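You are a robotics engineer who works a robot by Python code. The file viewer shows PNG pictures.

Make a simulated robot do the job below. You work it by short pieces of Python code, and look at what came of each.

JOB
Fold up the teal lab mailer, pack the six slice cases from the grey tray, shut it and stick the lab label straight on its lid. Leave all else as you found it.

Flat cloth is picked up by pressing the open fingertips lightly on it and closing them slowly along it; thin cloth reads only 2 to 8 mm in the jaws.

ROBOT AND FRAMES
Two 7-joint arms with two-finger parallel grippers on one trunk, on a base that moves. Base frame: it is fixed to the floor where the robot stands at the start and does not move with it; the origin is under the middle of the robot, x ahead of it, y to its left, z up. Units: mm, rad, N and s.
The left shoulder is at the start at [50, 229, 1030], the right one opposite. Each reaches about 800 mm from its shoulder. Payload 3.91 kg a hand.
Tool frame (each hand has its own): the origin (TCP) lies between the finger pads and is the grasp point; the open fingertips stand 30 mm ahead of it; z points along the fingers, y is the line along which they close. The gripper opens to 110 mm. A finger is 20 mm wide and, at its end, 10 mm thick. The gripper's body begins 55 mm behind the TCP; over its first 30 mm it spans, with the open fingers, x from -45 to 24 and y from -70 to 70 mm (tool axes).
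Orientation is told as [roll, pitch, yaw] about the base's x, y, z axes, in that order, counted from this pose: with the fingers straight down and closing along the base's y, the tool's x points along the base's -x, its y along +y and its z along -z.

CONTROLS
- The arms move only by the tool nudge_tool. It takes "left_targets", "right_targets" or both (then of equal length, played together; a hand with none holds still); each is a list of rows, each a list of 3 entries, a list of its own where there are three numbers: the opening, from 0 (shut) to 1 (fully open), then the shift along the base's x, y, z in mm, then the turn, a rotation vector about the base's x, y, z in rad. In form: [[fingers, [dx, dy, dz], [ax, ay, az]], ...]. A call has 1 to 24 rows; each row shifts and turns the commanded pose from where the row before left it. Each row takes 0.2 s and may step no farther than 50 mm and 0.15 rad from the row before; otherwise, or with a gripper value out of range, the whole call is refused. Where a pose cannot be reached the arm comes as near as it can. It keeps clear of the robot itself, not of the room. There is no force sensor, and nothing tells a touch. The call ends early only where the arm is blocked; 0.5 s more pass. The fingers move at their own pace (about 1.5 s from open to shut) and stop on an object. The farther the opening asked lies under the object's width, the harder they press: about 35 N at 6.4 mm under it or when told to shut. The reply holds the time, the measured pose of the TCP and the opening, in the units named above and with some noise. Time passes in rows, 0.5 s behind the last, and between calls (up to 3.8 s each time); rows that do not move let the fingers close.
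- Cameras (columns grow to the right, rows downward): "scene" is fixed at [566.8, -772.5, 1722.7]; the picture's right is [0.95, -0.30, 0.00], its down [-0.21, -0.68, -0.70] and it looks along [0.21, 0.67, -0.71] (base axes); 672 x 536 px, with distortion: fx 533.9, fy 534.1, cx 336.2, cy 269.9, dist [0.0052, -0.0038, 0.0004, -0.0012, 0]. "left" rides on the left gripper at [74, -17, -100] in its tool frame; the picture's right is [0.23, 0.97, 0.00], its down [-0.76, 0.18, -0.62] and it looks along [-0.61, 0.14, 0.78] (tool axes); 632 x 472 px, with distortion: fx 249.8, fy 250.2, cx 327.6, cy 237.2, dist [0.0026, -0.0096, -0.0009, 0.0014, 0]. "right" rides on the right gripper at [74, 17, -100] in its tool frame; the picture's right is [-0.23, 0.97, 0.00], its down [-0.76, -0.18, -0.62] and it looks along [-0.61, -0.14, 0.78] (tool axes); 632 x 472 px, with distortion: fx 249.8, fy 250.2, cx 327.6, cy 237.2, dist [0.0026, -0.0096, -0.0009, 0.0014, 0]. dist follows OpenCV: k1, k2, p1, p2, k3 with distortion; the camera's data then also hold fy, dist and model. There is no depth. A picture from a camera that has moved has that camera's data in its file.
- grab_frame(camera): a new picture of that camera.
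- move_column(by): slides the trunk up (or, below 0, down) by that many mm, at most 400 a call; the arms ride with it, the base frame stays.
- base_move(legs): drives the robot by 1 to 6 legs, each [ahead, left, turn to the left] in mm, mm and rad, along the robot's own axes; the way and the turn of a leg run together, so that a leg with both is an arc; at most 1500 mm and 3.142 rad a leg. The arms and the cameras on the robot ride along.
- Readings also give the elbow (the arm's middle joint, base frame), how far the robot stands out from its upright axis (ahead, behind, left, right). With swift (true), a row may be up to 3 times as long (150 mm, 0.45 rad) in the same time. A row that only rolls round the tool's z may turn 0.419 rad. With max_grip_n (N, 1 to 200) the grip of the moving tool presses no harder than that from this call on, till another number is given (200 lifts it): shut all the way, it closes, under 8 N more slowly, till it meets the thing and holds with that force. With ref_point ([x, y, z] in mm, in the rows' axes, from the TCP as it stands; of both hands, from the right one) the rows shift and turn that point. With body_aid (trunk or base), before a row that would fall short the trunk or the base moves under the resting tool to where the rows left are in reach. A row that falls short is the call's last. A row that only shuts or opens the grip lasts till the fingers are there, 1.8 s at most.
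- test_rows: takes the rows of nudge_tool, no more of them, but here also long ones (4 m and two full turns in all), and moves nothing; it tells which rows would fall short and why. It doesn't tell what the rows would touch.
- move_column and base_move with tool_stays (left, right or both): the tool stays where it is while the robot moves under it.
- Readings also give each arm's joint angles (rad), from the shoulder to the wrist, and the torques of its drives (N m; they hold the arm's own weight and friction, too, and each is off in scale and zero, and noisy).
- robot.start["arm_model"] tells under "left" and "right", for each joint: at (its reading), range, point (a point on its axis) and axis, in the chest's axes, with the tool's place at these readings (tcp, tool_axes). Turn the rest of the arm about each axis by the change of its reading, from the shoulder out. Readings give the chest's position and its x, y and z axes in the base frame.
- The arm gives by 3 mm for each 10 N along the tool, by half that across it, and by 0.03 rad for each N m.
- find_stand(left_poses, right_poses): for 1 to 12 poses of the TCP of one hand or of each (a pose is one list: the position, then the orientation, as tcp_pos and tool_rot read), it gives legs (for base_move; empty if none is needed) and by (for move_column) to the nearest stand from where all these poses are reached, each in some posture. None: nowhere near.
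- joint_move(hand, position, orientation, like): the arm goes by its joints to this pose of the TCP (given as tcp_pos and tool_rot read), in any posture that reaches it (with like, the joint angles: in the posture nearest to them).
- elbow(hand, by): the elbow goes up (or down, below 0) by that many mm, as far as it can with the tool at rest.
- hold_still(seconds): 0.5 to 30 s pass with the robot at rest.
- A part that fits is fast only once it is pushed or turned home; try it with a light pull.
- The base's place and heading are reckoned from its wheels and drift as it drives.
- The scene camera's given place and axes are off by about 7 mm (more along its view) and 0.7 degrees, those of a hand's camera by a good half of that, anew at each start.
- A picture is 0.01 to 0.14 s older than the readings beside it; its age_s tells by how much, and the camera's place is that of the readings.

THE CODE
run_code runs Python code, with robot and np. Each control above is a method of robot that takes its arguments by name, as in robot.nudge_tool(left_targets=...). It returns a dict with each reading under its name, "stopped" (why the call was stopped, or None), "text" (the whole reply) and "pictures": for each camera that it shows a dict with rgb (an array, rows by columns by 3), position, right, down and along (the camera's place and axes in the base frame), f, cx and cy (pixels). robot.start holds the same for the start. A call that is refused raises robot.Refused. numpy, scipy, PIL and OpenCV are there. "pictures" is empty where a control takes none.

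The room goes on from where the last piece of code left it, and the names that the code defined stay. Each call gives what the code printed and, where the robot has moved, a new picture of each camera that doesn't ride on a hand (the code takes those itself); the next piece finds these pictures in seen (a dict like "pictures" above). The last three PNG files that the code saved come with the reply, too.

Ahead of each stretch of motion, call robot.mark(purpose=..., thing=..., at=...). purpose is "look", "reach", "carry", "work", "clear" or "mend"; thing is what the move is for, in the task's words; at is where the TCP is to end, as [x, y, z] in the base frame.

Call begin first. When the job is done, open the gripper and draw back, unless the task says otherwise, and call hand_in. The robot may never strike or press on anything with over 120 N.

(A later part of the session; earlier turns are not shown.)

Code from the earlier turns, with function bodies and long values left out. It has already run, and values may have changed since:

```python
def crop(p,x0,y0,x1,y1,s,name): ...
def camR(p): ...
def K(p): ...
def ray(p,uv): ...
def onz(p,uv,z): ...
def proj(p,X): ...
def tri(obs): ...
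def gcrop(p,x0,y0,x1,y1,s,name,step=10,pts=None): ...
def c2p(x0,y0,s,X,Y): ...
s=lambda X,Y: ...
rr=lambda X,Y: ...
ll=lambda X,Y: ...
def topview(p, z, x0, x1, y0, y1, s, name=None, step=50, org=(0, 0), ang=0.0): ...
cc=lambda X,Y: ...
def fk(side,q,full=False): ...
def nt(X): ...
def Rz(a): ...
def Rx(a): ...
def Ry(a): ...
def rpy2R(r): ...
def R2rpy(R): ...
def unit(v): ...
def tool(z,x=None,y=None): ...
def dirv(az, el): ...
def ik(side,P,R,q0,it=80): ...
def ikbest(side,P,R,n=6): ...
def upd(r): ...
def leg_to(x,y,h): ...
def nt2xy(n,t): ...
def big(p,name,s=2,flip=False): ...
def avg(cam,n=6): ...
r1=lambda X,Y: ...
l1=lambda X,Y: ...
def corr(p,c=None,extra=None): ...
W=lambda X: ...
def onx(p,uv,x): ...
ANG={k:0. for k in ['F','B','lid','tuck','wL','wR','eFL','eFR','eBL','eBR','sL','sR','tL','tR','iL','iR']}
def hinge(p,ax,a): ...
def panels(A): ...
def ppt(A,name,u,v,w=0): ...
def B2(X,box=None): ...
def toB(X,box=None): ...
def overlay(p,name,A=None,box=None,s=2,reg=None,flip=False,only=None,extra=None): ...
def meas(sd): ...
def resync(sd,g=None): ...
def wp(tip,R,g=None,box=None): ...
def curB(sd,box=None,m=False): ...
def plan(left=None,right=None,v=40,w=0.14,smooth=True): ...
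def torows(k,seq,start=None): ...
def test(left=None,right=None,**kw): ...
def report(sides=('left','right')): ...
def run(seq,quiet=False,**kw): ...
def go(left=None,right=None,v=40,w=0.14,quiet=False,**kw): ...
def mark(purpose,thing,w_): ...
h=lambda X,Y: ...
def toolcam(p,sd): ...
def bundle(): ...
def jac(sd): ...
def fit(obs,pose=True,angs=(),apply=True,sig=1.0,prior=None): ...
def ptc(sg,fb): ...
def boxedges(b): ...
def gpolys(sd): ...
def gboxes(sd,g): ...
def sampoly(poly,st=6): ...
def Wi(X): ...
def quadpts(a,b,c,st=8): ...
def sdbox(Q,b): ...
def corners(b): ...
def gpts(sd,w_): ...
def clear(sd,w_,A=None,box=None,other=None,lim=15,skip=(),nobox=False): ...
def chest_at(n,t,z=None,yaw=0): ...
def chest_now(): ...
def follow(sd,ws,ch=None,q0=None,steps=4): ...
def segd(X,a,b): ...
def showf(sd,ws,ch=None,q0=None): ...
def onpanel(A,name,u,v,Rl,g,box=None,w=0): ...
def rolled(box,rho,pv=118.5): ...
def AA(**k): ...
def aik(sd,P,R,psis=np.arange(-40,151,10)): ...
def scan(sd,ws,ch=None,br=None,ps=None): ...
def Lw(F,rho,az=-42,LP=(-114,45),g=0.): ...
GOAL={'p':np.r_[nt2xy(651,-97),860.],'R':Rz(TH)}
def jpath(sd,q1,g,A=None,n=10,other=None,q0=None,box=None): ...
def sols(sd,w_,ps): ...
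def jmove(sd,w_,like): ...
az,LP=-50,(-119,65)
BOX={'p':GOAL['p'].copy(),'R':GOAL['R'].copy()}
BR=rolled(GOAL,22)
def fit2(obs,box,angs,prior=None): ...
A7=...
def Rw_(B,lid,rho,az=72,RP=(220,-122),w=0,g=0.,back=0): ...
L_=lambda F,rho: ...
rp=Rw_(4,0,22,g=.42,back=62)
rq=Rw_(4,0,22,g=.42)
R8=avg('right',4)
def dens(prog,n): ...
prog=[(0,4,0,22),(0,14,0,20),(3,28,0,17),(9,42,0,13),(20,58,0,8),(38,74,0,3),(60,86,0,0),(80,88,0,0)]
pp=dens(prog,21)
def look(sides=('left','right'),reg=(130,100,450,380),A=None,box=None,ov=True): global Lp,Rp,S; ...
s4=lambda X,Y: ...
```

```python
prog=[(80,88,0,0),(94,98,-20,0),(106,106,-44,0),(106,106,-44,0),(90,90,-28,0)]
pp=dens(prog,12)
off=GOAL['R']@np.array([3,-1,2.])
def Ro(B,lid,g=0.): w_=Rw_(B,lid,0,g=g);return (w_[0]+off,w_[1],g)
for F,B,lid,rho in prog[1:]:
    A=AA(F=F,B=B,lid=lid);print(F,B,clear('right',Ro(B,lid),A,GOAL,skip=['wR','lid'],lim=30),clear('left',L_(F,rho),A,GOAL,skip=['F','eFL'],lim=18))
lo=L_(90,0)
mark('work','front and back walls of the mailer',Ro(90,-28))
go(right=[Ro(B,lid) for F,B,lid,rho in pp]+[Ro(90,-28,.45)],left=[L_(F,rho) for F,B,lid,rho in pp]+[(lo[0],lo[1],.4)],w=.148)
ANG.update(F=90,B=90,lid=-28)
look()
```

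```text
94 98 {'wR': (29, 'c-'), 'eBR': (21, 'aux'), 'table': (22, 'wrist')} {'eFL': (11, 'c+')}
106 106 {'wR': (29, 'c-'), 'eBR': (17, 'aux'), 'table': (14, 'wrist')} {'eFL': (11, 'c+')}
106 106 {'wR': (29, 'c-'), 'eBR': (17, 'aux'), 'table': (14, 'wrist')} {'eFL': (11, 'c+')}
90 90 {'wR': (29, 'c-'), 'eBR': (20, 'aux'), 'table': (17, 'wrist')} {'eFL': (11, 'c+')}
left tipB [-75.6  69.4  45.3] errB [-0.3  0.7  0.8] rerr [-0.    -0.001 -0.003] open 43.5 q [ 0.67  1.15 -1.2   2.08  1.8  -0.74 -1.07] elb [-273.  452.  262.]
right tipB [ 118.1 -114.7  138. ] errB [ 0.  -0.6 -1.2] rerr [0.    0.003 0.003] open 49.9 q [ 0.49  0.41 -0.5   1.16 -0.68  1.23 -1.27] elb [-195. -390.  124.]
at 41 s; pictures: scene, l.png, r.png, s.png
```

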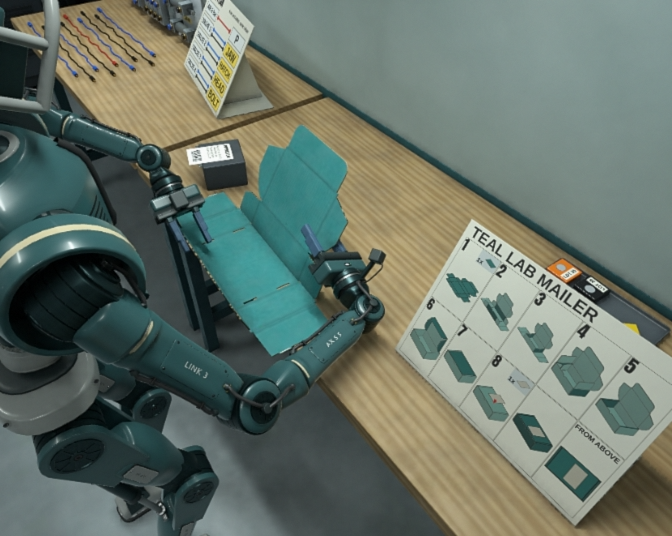

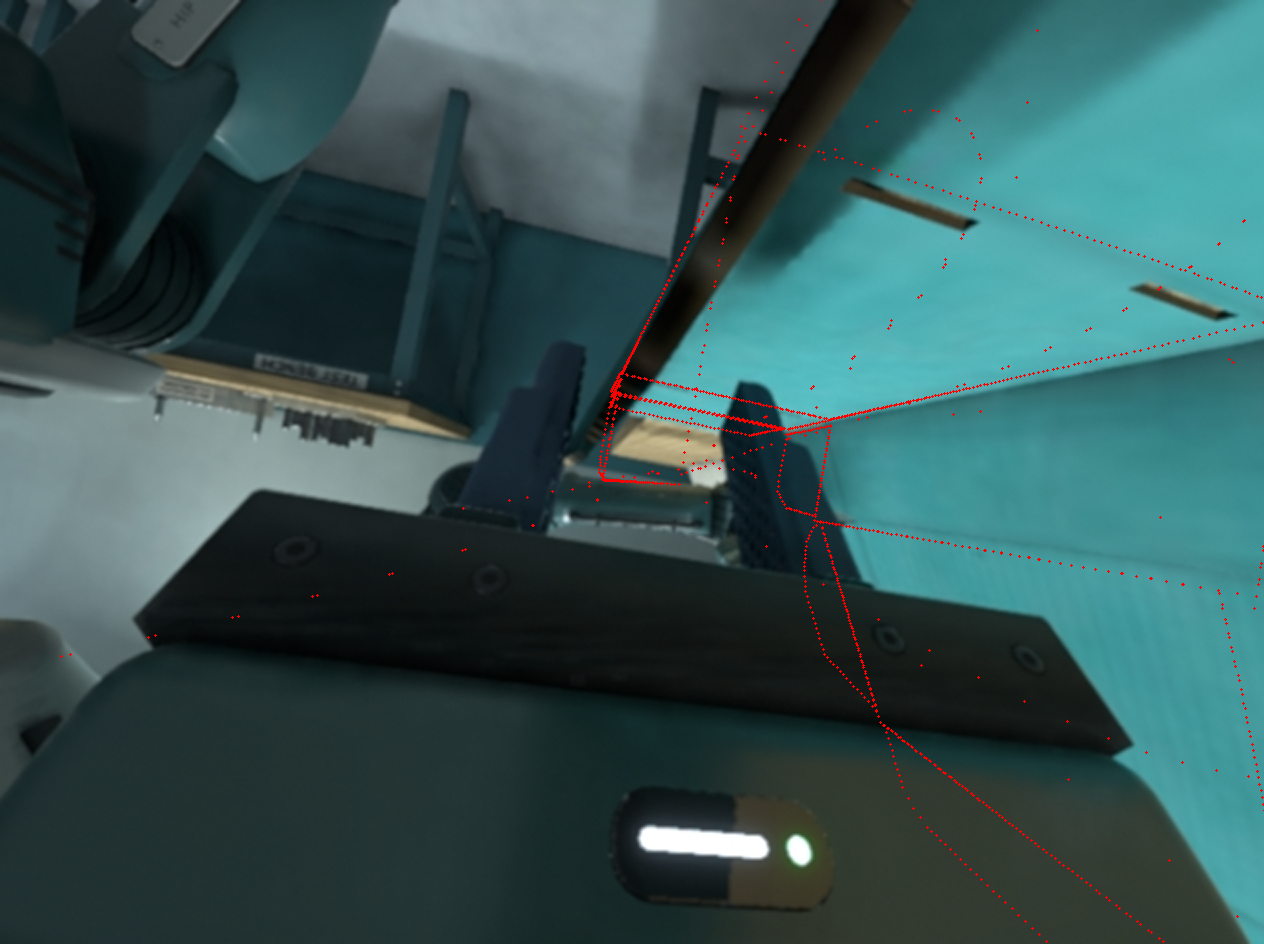

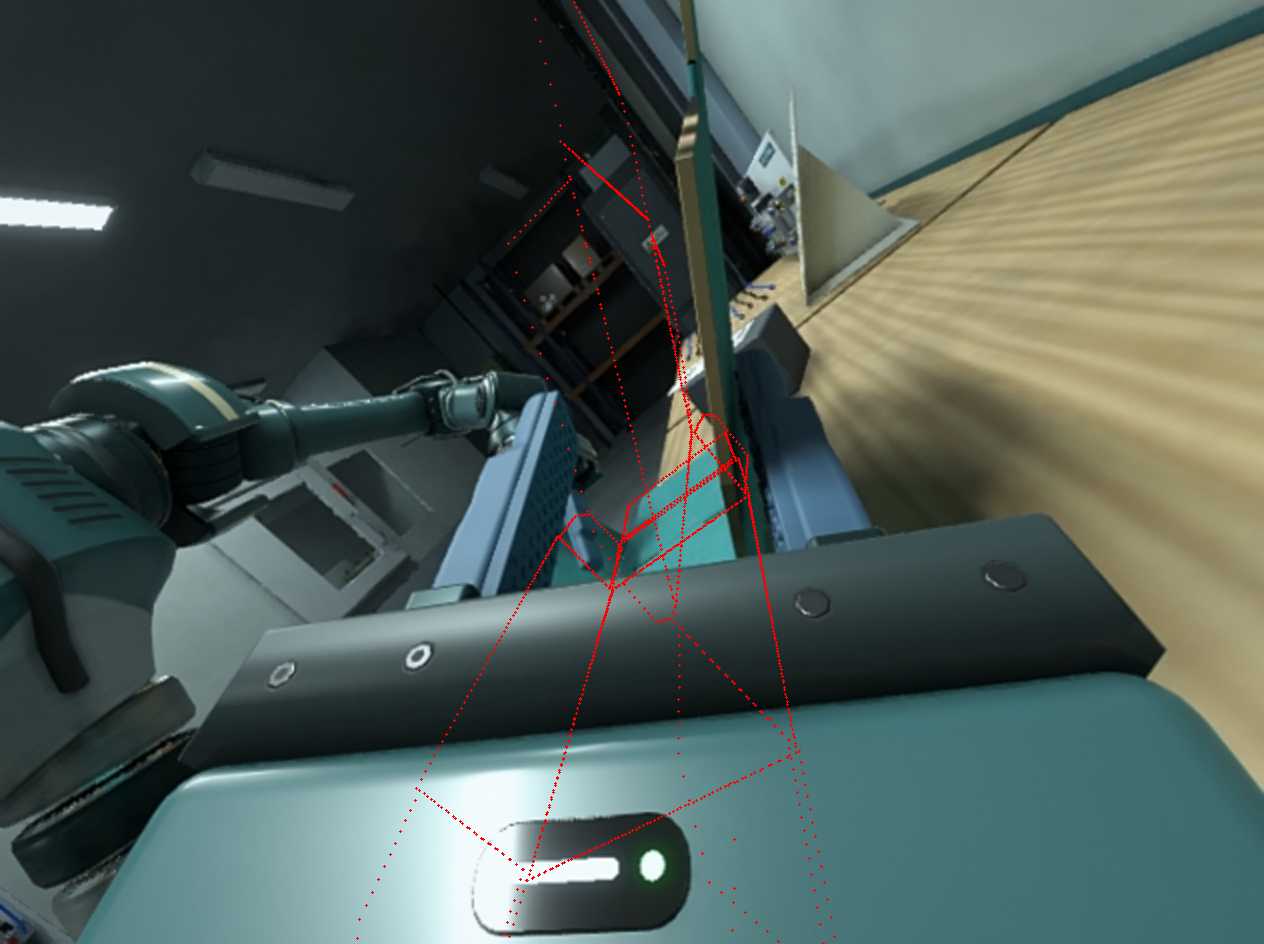

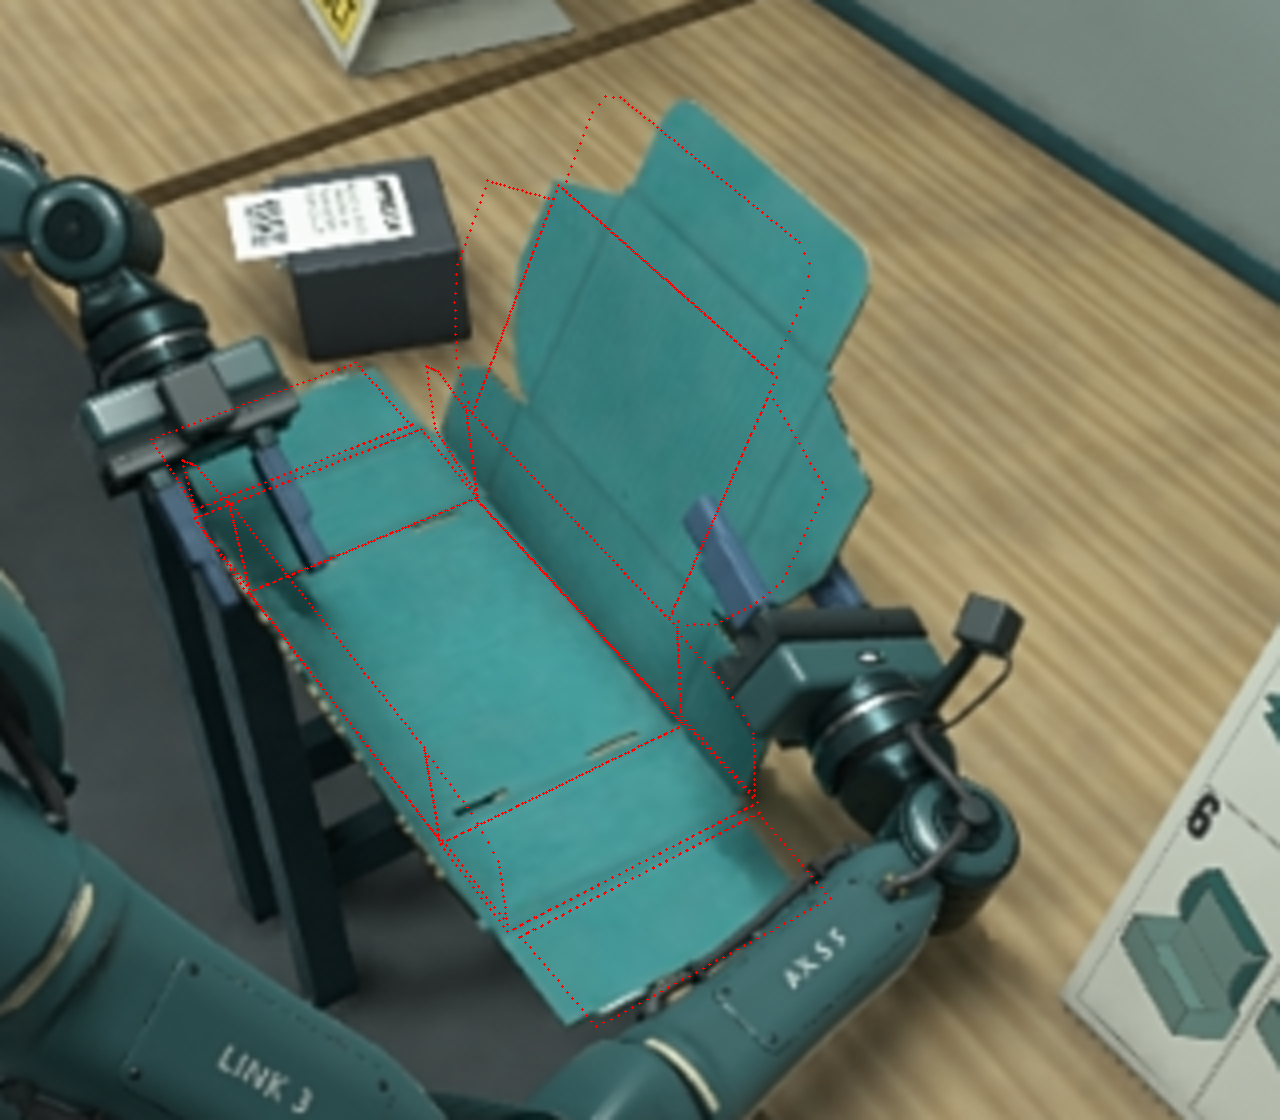

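```python
mark('look','front wall of the mailer',lo)
go(left=[(lo[0],lo[1],.95)])
look(ov=False)
```

```text
left tipB [-75.6  69.5  45.4] errB [-0.3  0.8  0.9] rerr [-0.    -0.001 -0.004] open 104.9 q [ 0.67  1.15 -1.2   2.08  1.8  -0.74 -1.07] elb [-271.  452.  263.]
at 42 s; pictures: scene, l.png, r.png, s.png
```

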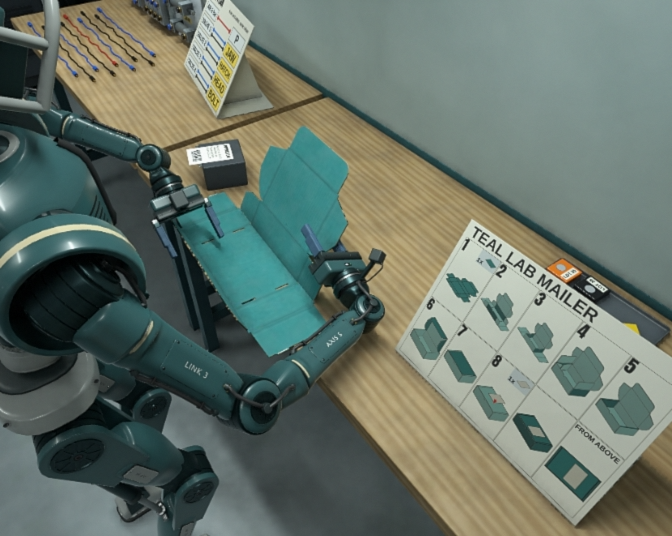

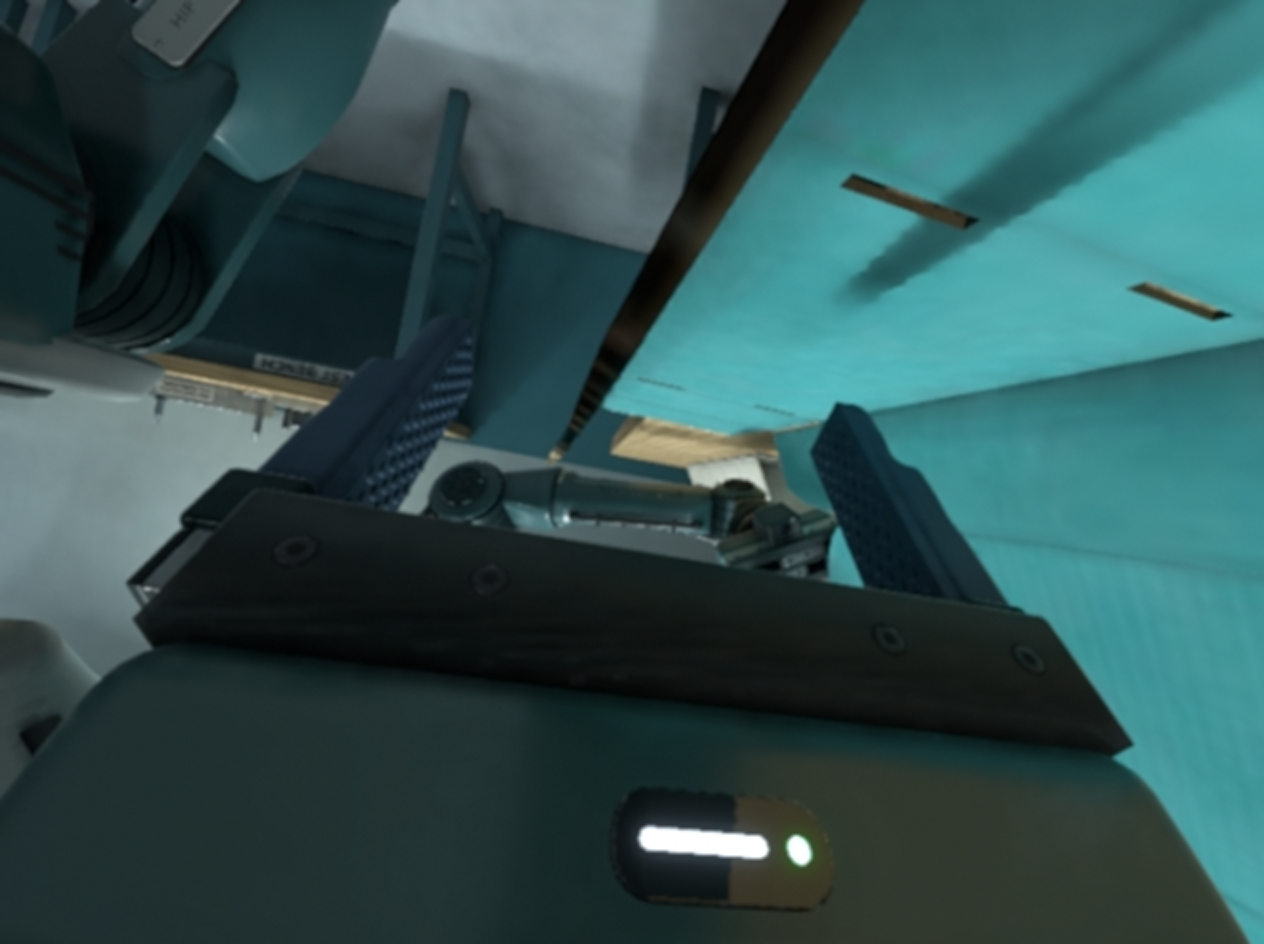

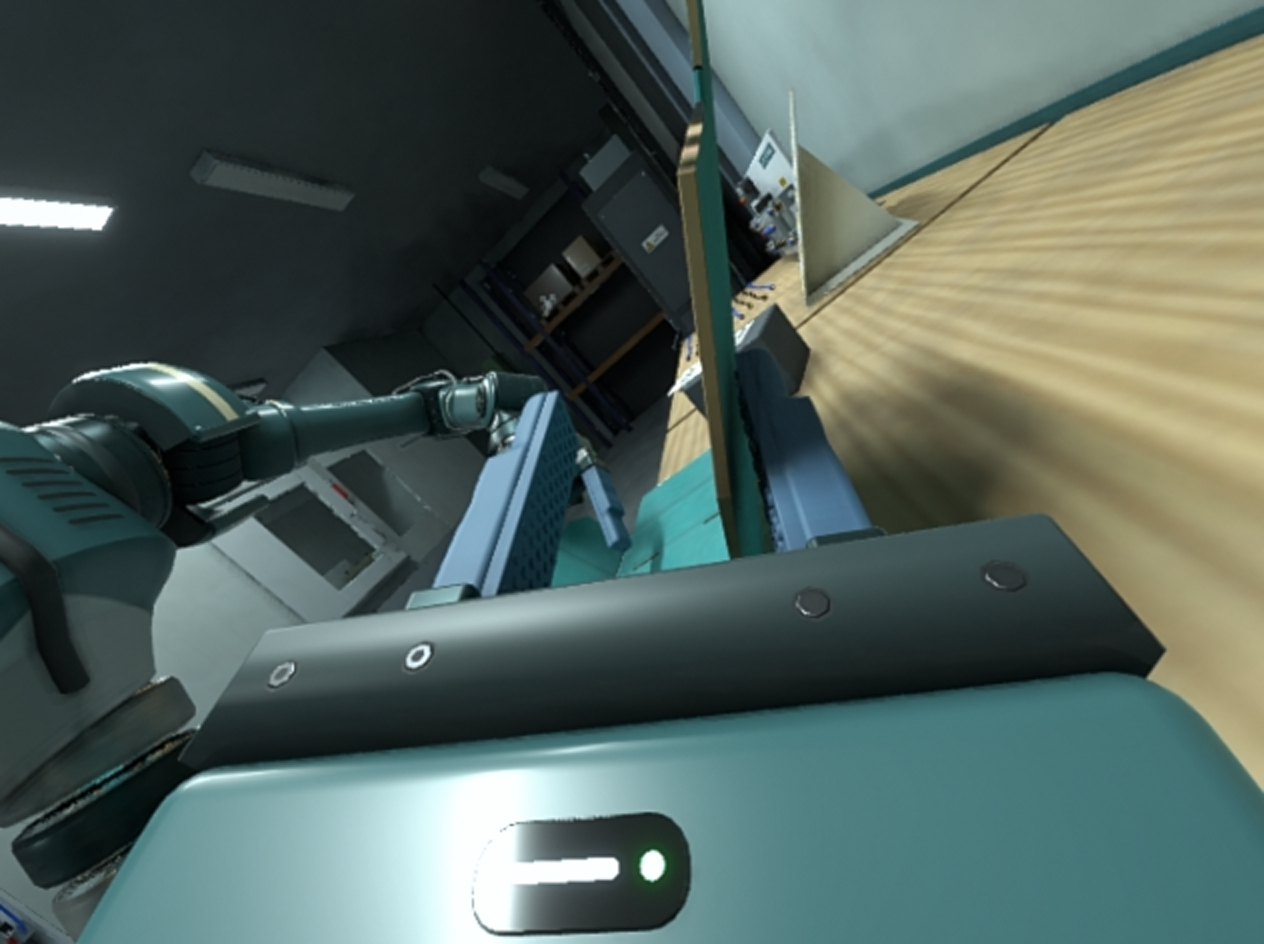

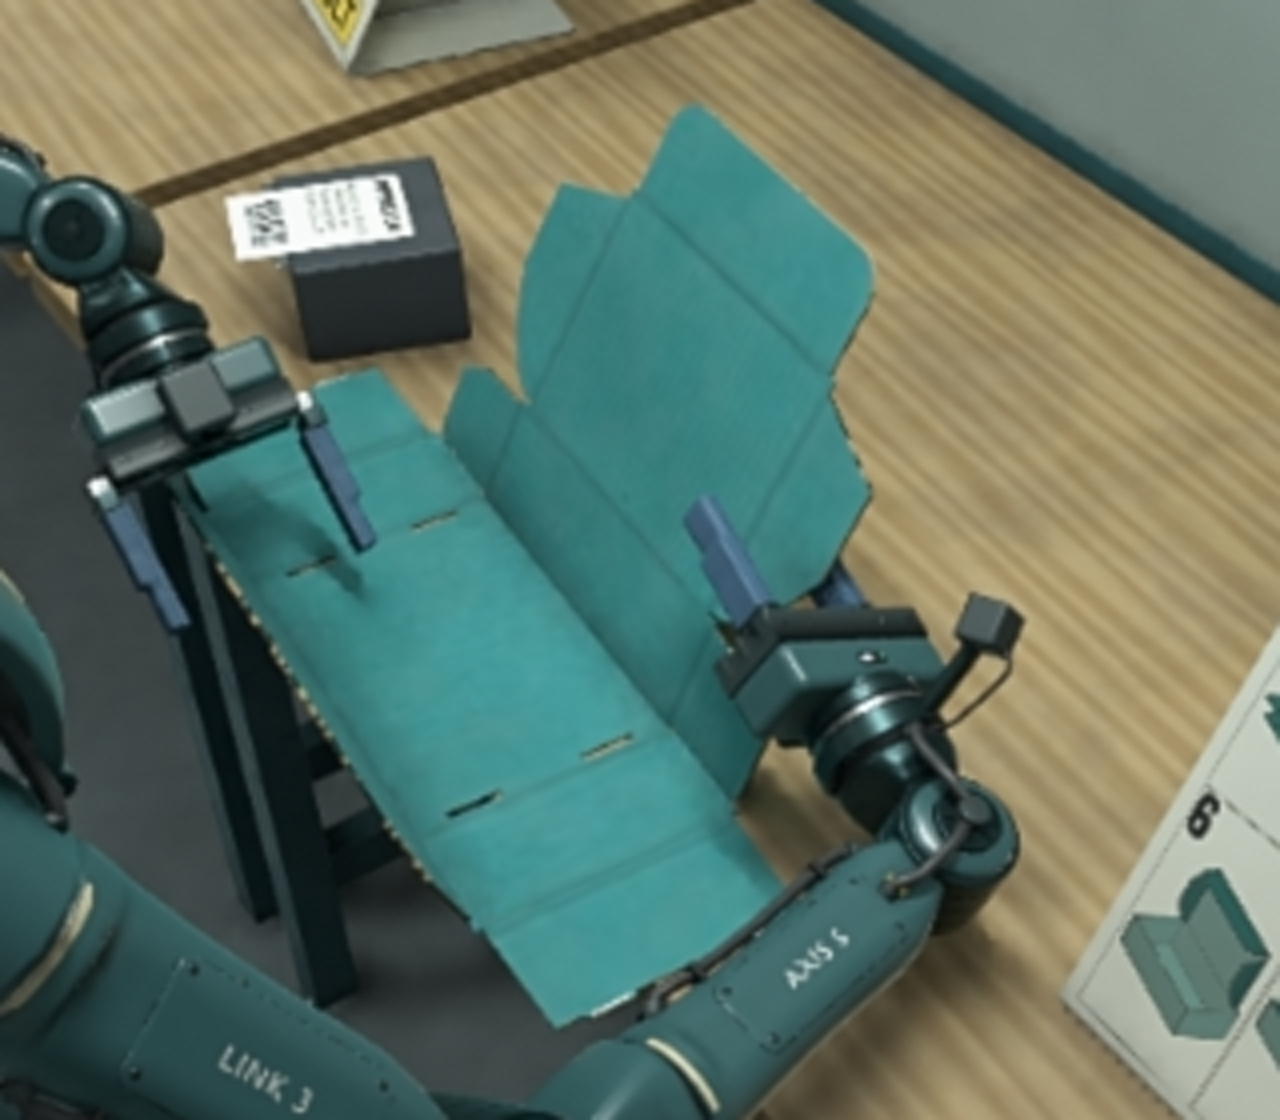

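```python
fit([(S,*ptc('L','B'),s4(434,520)),(S,*ptc('R','B'),s4(607,746)),(S,*ptc('R','F'),s4(473,804)),(S,*ptc('L','F'),s4(312,567)),(Lp,*ptc('L','B'),h(1180,302)),(Lp,*ptc('L','F'),h(909,200)),
 (S,'iL',(70.7,266,1.5),s4(379,368)),(S,'iR',(-70.7,-266,1.5),s4(558,1027)),(S,'wL',(270,170),s4(562,183)),(S,'eBL',(130,188.5),s4(466,367)),(S,'wR',(270,-170),s4(870,490)),(S,'lid',(292,106),s4(630,197)),(S,'B',(149,110),s4(527,403)),(S,'lid',(295,-105),s4(835,378)),
 (Lp,'F',(-147,-140),h(555,455))],angs=['sL','wL','eBL','B','lid','F'])
overlay(S,'s.png',s=4,reg=(130,100,450,380));overlay(Lp,'l.png');
```

```text
res [[0.9, 0.5], [1.8, 0.9], [1.9, 1.0], [0.3, 0.4], [-0.8, -3.2], [1.3, -1.2], [-0.6, 0.1], [1.7, 1.3], [0.2, -0.8], [0.0, -0.5], [1.7, 0.9], [-0.3, 0.0], [-0.1, 0.3], [-1.3, 1.5], [-1.3, 3.7]]
box W [ 647.4 -102.1  859.3] yaw -4.56 {'sL': np.float64(2.3), 'wL': np.float64(-1.2), 'eBL': np.float64(-3.3), 'B': np.float64(65.3), 'lid': np.float64(-6.7), 'F': np.float64(68.7)}
at 42 s; pictures: s.png, l.png
```

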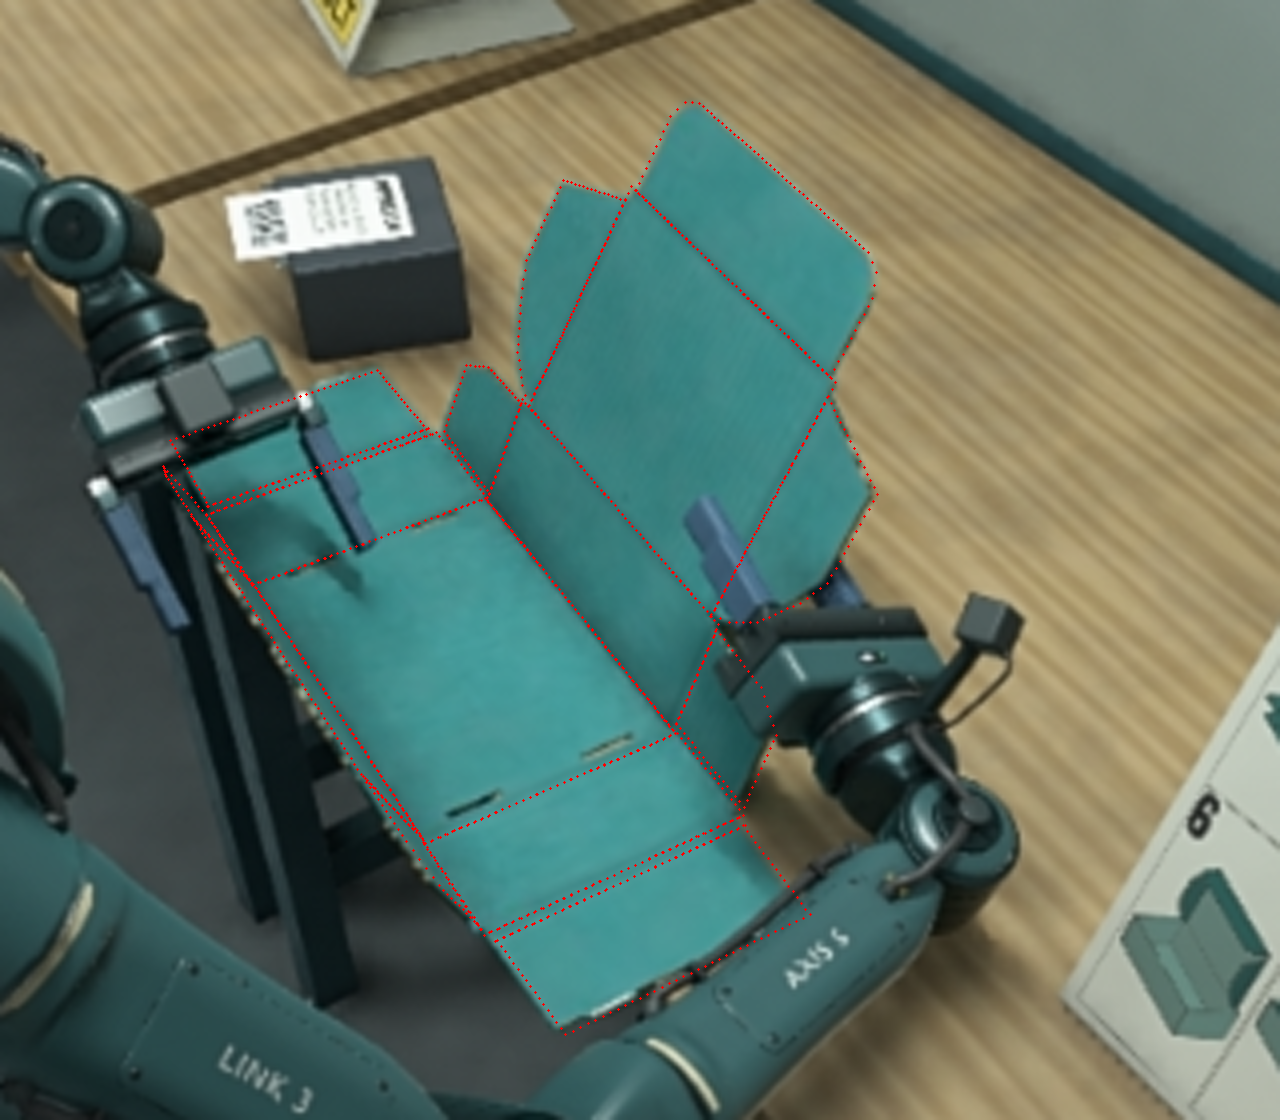

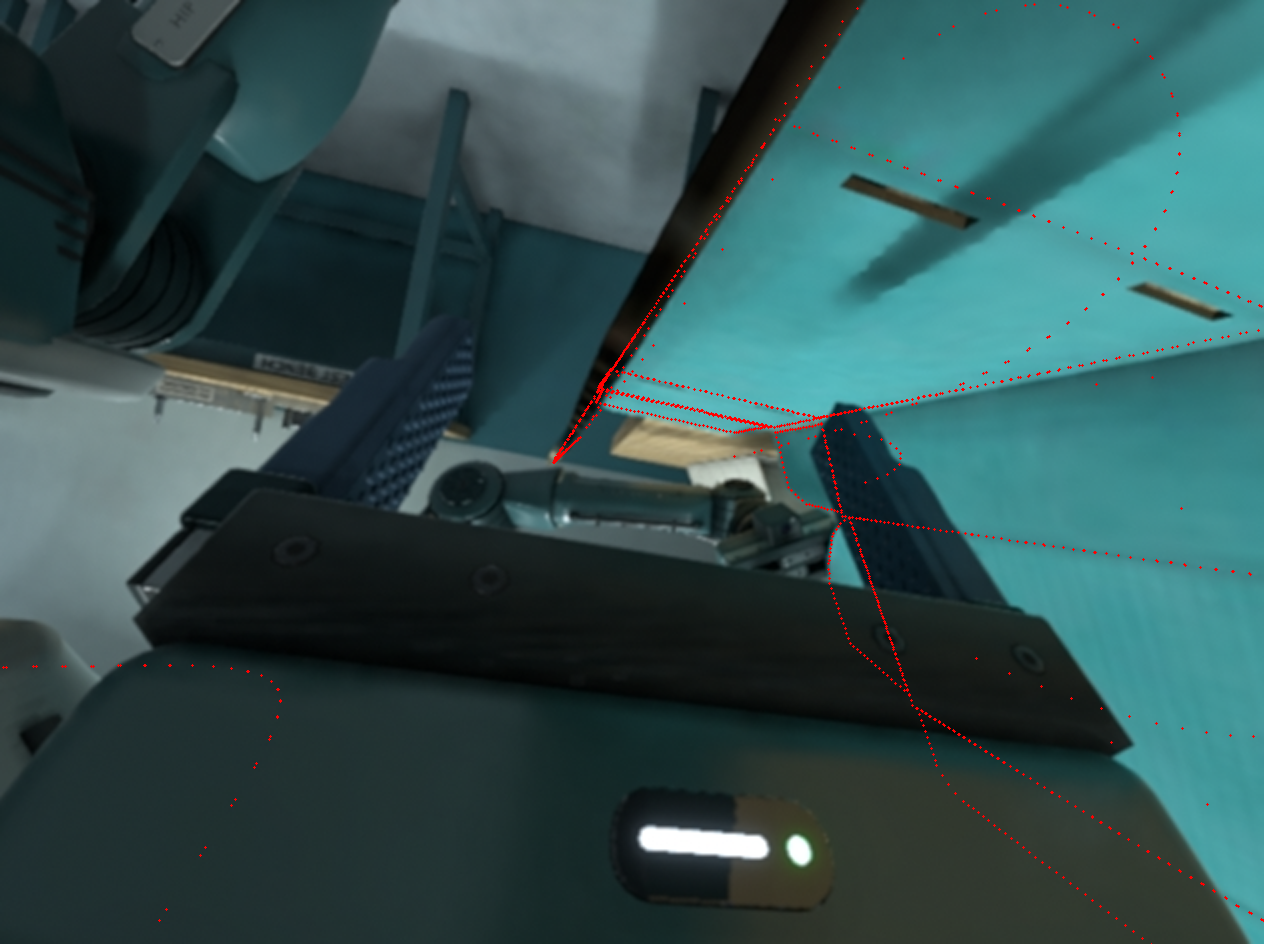

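```python
def mixbox(a,b,f):
    ya,yb=[np.arctan2(x['R'][1,0],x['R'][0,0]) for x in(a,b)];return {'p':a['p']+(b['p']-a['p'])*f,'R':Rz(ya+(yb-ya)*f)}
B0=dict(BOX)
def Lq(F,f,g=0.): return onpanel(AA(F=F),'F',-119,60,tool(dirv(-50,0),x=dirv(40,0)),g,mixbox(B0,GOAL,f))
def Rq(B,lid,f,g=0.): return onpanel(AA(B=B,lid=lid,wR=0),'wR',228,-122,tool(dirv(80,0),x=dirv(-10,0)),g,mixbox(B0,GOAL,f))
prog=[(72,68,-8,0),(78,90,-22,.7),(78,112,-44,1),(78,131,-62,1),(82,105,-38,1),(100,90,-26,1),(128,88,-25,1),(90,88,-25,1)]
for F,B,lid,f in prog:
    A=AA(F=F,B=B,lid=lid);bx=mixbox(B0,GOAL,f);print(F,B,clear('right',Rq(B,lid,f),A,bx,skip=['wR','lid'],lim=28),clear('left',Lq(F,f),A,bx,skip=['F','eFL'],lim=22))
test(right=[Rq(B,lid,f) for F,B,lid,f in prog],left=[Lq(F,f) for F,B,lid,f in prog]);
```

```text
72 68 {'wR': (26, 'c+')} {'F': (15, 'c-'), 'eFL': (11, 'c-')}
78 90 {'wR': (26, 'c+')} {'F': (15, 'c-'), 'eFL': (11, 'c-')}
78 112 {'wR': (26, 'c+')} {'F': (15, 'c-'), 'eFL': (11, 'c-')}
78 131 {'wR': (26, 'c+')} {'F': (15, 'c-'), 'eFL': (11, 'c-')}
82 105 {'wR': (26, 'c+')} {'F': (15, 'c-'), 'eFL': (11, 'c-')}
100 90 {'wR': (26, 'c+')} {'F': (15, 'c-'), 'eFL': (11, 'c-')}
128 88 {'wR': (26, 'c+')} {'floor': (22, 'f+'), 'F': (15, 'c-'), 'eFL': (11, 'c-')}
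90 88 {'wR': (26, 'c+')} {'F': (15, 'c-'), 'eFL': (11, 'c-')}
every row is in reach
at 42 s; pictures: scene
```

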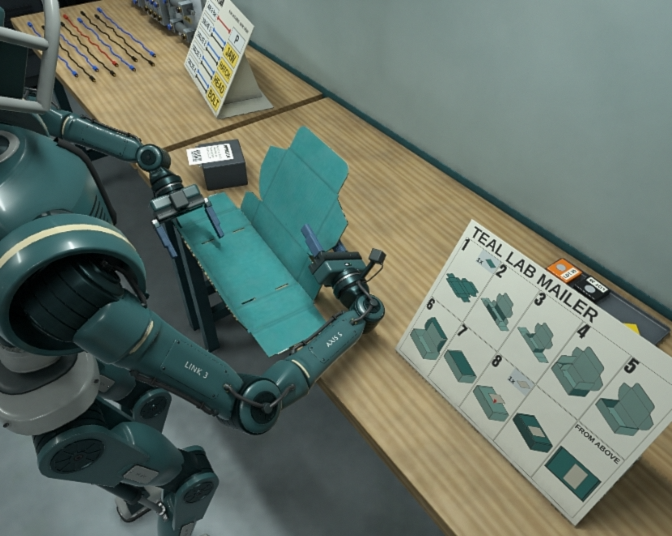

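```python
mark('work','back wall of the mailer',Rq(131,-62,1))
go(left=[Lq(69,0,.3),Lq(69,0,0.)],right=[Rq(65,-7,0,.3),Rq(65,-7,0,0.)],v=20,w=.12)
pp=dens([(69,65,-7,0),(78,90,-22,.7),(78,112,-44,1),(78,131,-62,1)],12)
go(right=[Rq(B,lid,f) for F,B,lid,f in pp],left=[Lq(F,f) for F,B,lid,f in pp])
BOX=dict(GOAL);ANG.update(F=78,B=131,lid=-62,wL=0,eBL=0,sL=1)
look(('left',))
```

```text
left tipB [-94.   58.7  40.5] errB [-2.1 -1.3 -0.9] rerr [ 0.009 -0.004 -0.021] open 3.1 q [ 0.55  1.23 -1.21  2.21  1.59 -0.48 -1.29] elb [-321.  448.  274.]
right tipB [ 149.8 -120.6  135.3] errB [1.2 1.4 0.6] rerr [0.001 0.    0.005] open 2.4 q [ 0.57  0.46 -0.55  1.13 -0.73  1.19 -1.16] elb [-157. -417.  143.]
left tipB [-89.1  58.5  42.2] errB [-1.8  0.  -1. ] rerr [ 0.013  0.007 -0.038] open 3.3 q [ 0.6   1.2  -1.2   2.19  1.6  -0.59 -1.1 ] elb [-310.  444.  265.]
right tipB [  67.  -111.4  138.1] errB [-1.8  0.4  7.4] rerr [0.012 0.011 0.014] open 2.9 q [ 0.39  0.53 -0.51  1.4  -0.74  1.19 -1.29] elb [-203. -439.  125.]
at 47 s; pictures: scene, l.png, s.png
```

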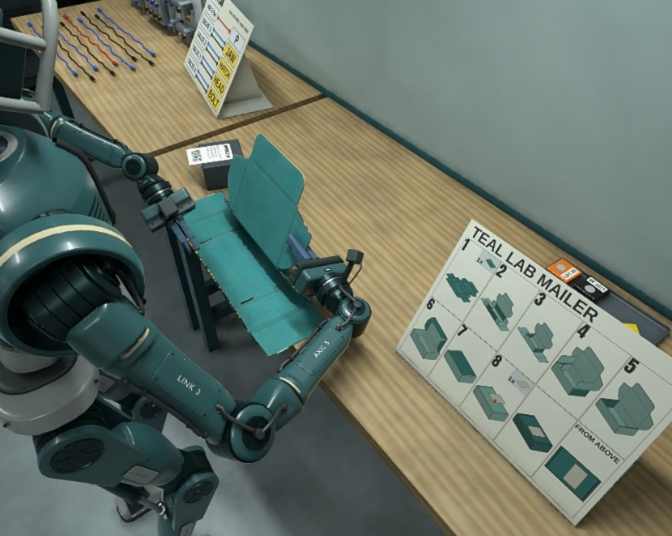

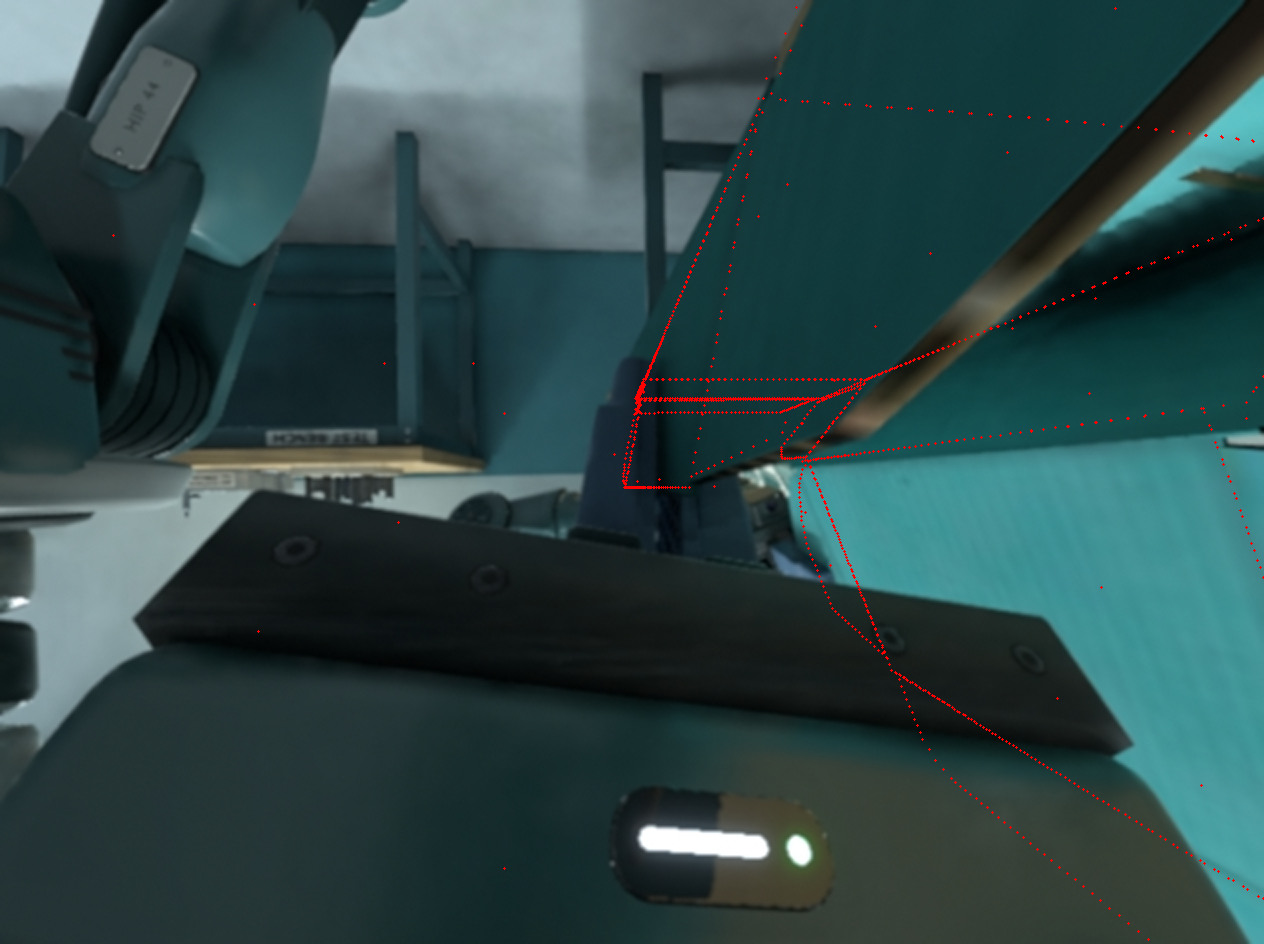

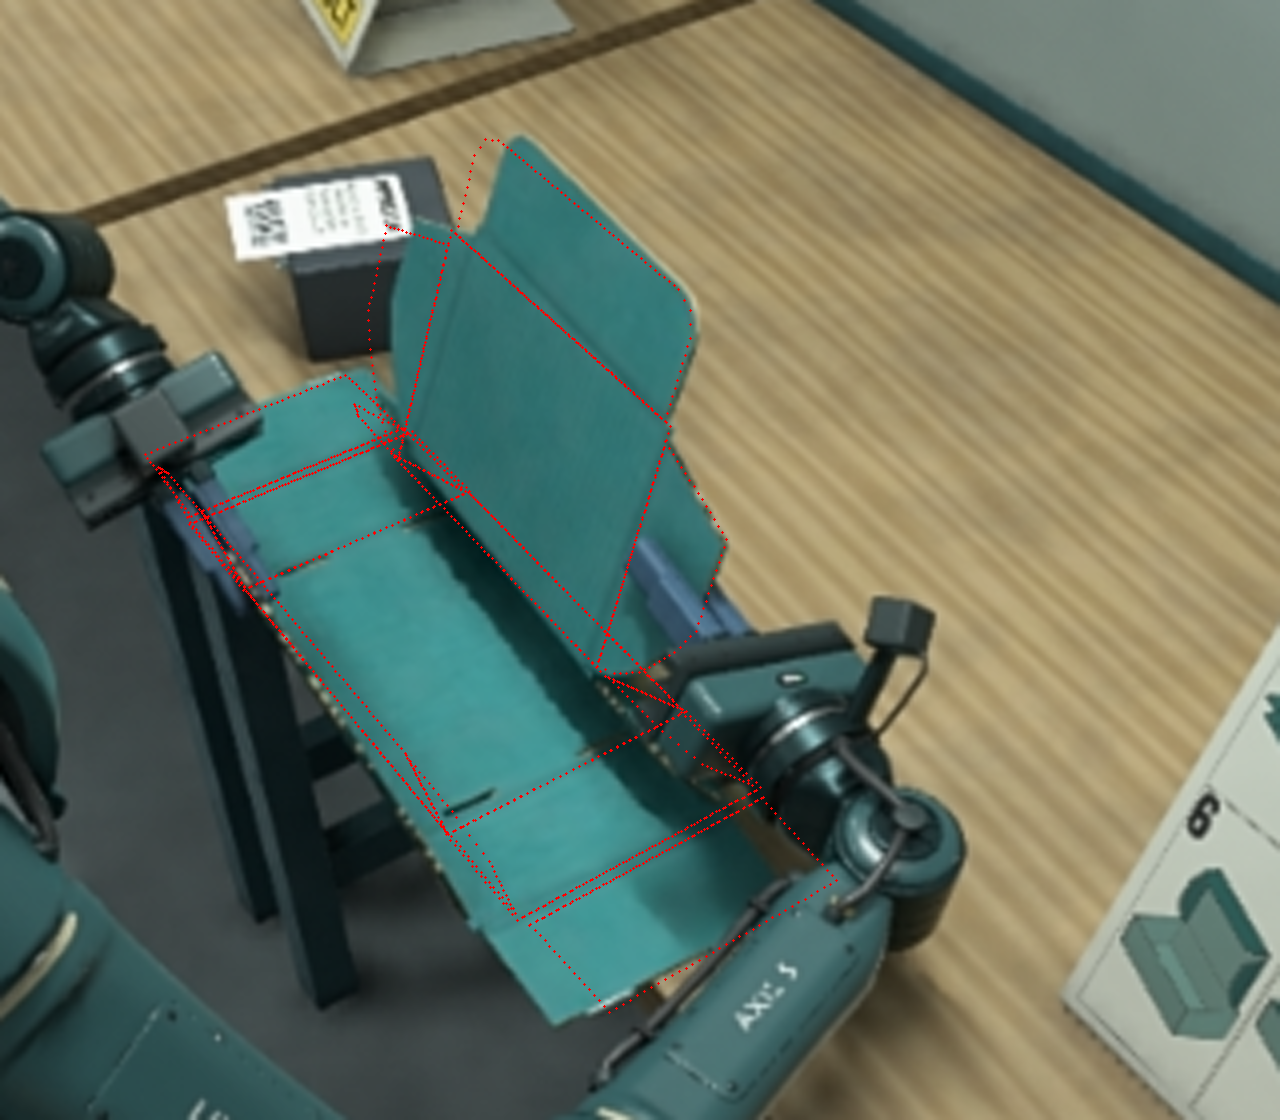

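```python
up=np.array([0,0,4.])
def Ru(B,lid,f,g=0.): w_=Rq(B,lid,f,g);return (w_[0]+up,w_[1],g)
pp=dens([(78,131,-62,1),(82,108,-41,.7),(86,88,-25,.7)],7)
go(right=[Ru(B,lid,f) for F,B,lid,f in pp]+[Ru(88,-25,.7,.5)],left=[Lq(F,f) for F,B,lid,f in pp]+[None],quiet=True)
mark('work','front wall of the mailer',Lq(128,1))
pp=dens([(86,.7),(100,1),(114,1),(128,1)],7)
go(left=[Lq(F,f) for F,f in pp]+[Lq(F,1) for F in (128,120,112,104,96,89)])
ANG.update(F=89,B=88,lid=-25)
look()
```

```text
left tipB [-77.3  59.7  45.6] errB [-0.6 -0.3  1.1] rerr [ 0.002 -0.001  0.004] open 2.7 q [ 0.63  1.14 -1.16  2.1   1.74 -0.73 -1.03] elb [-267.  453.  261.]
at 52 s; pictures: scene, l.png, r.png, s.png
```

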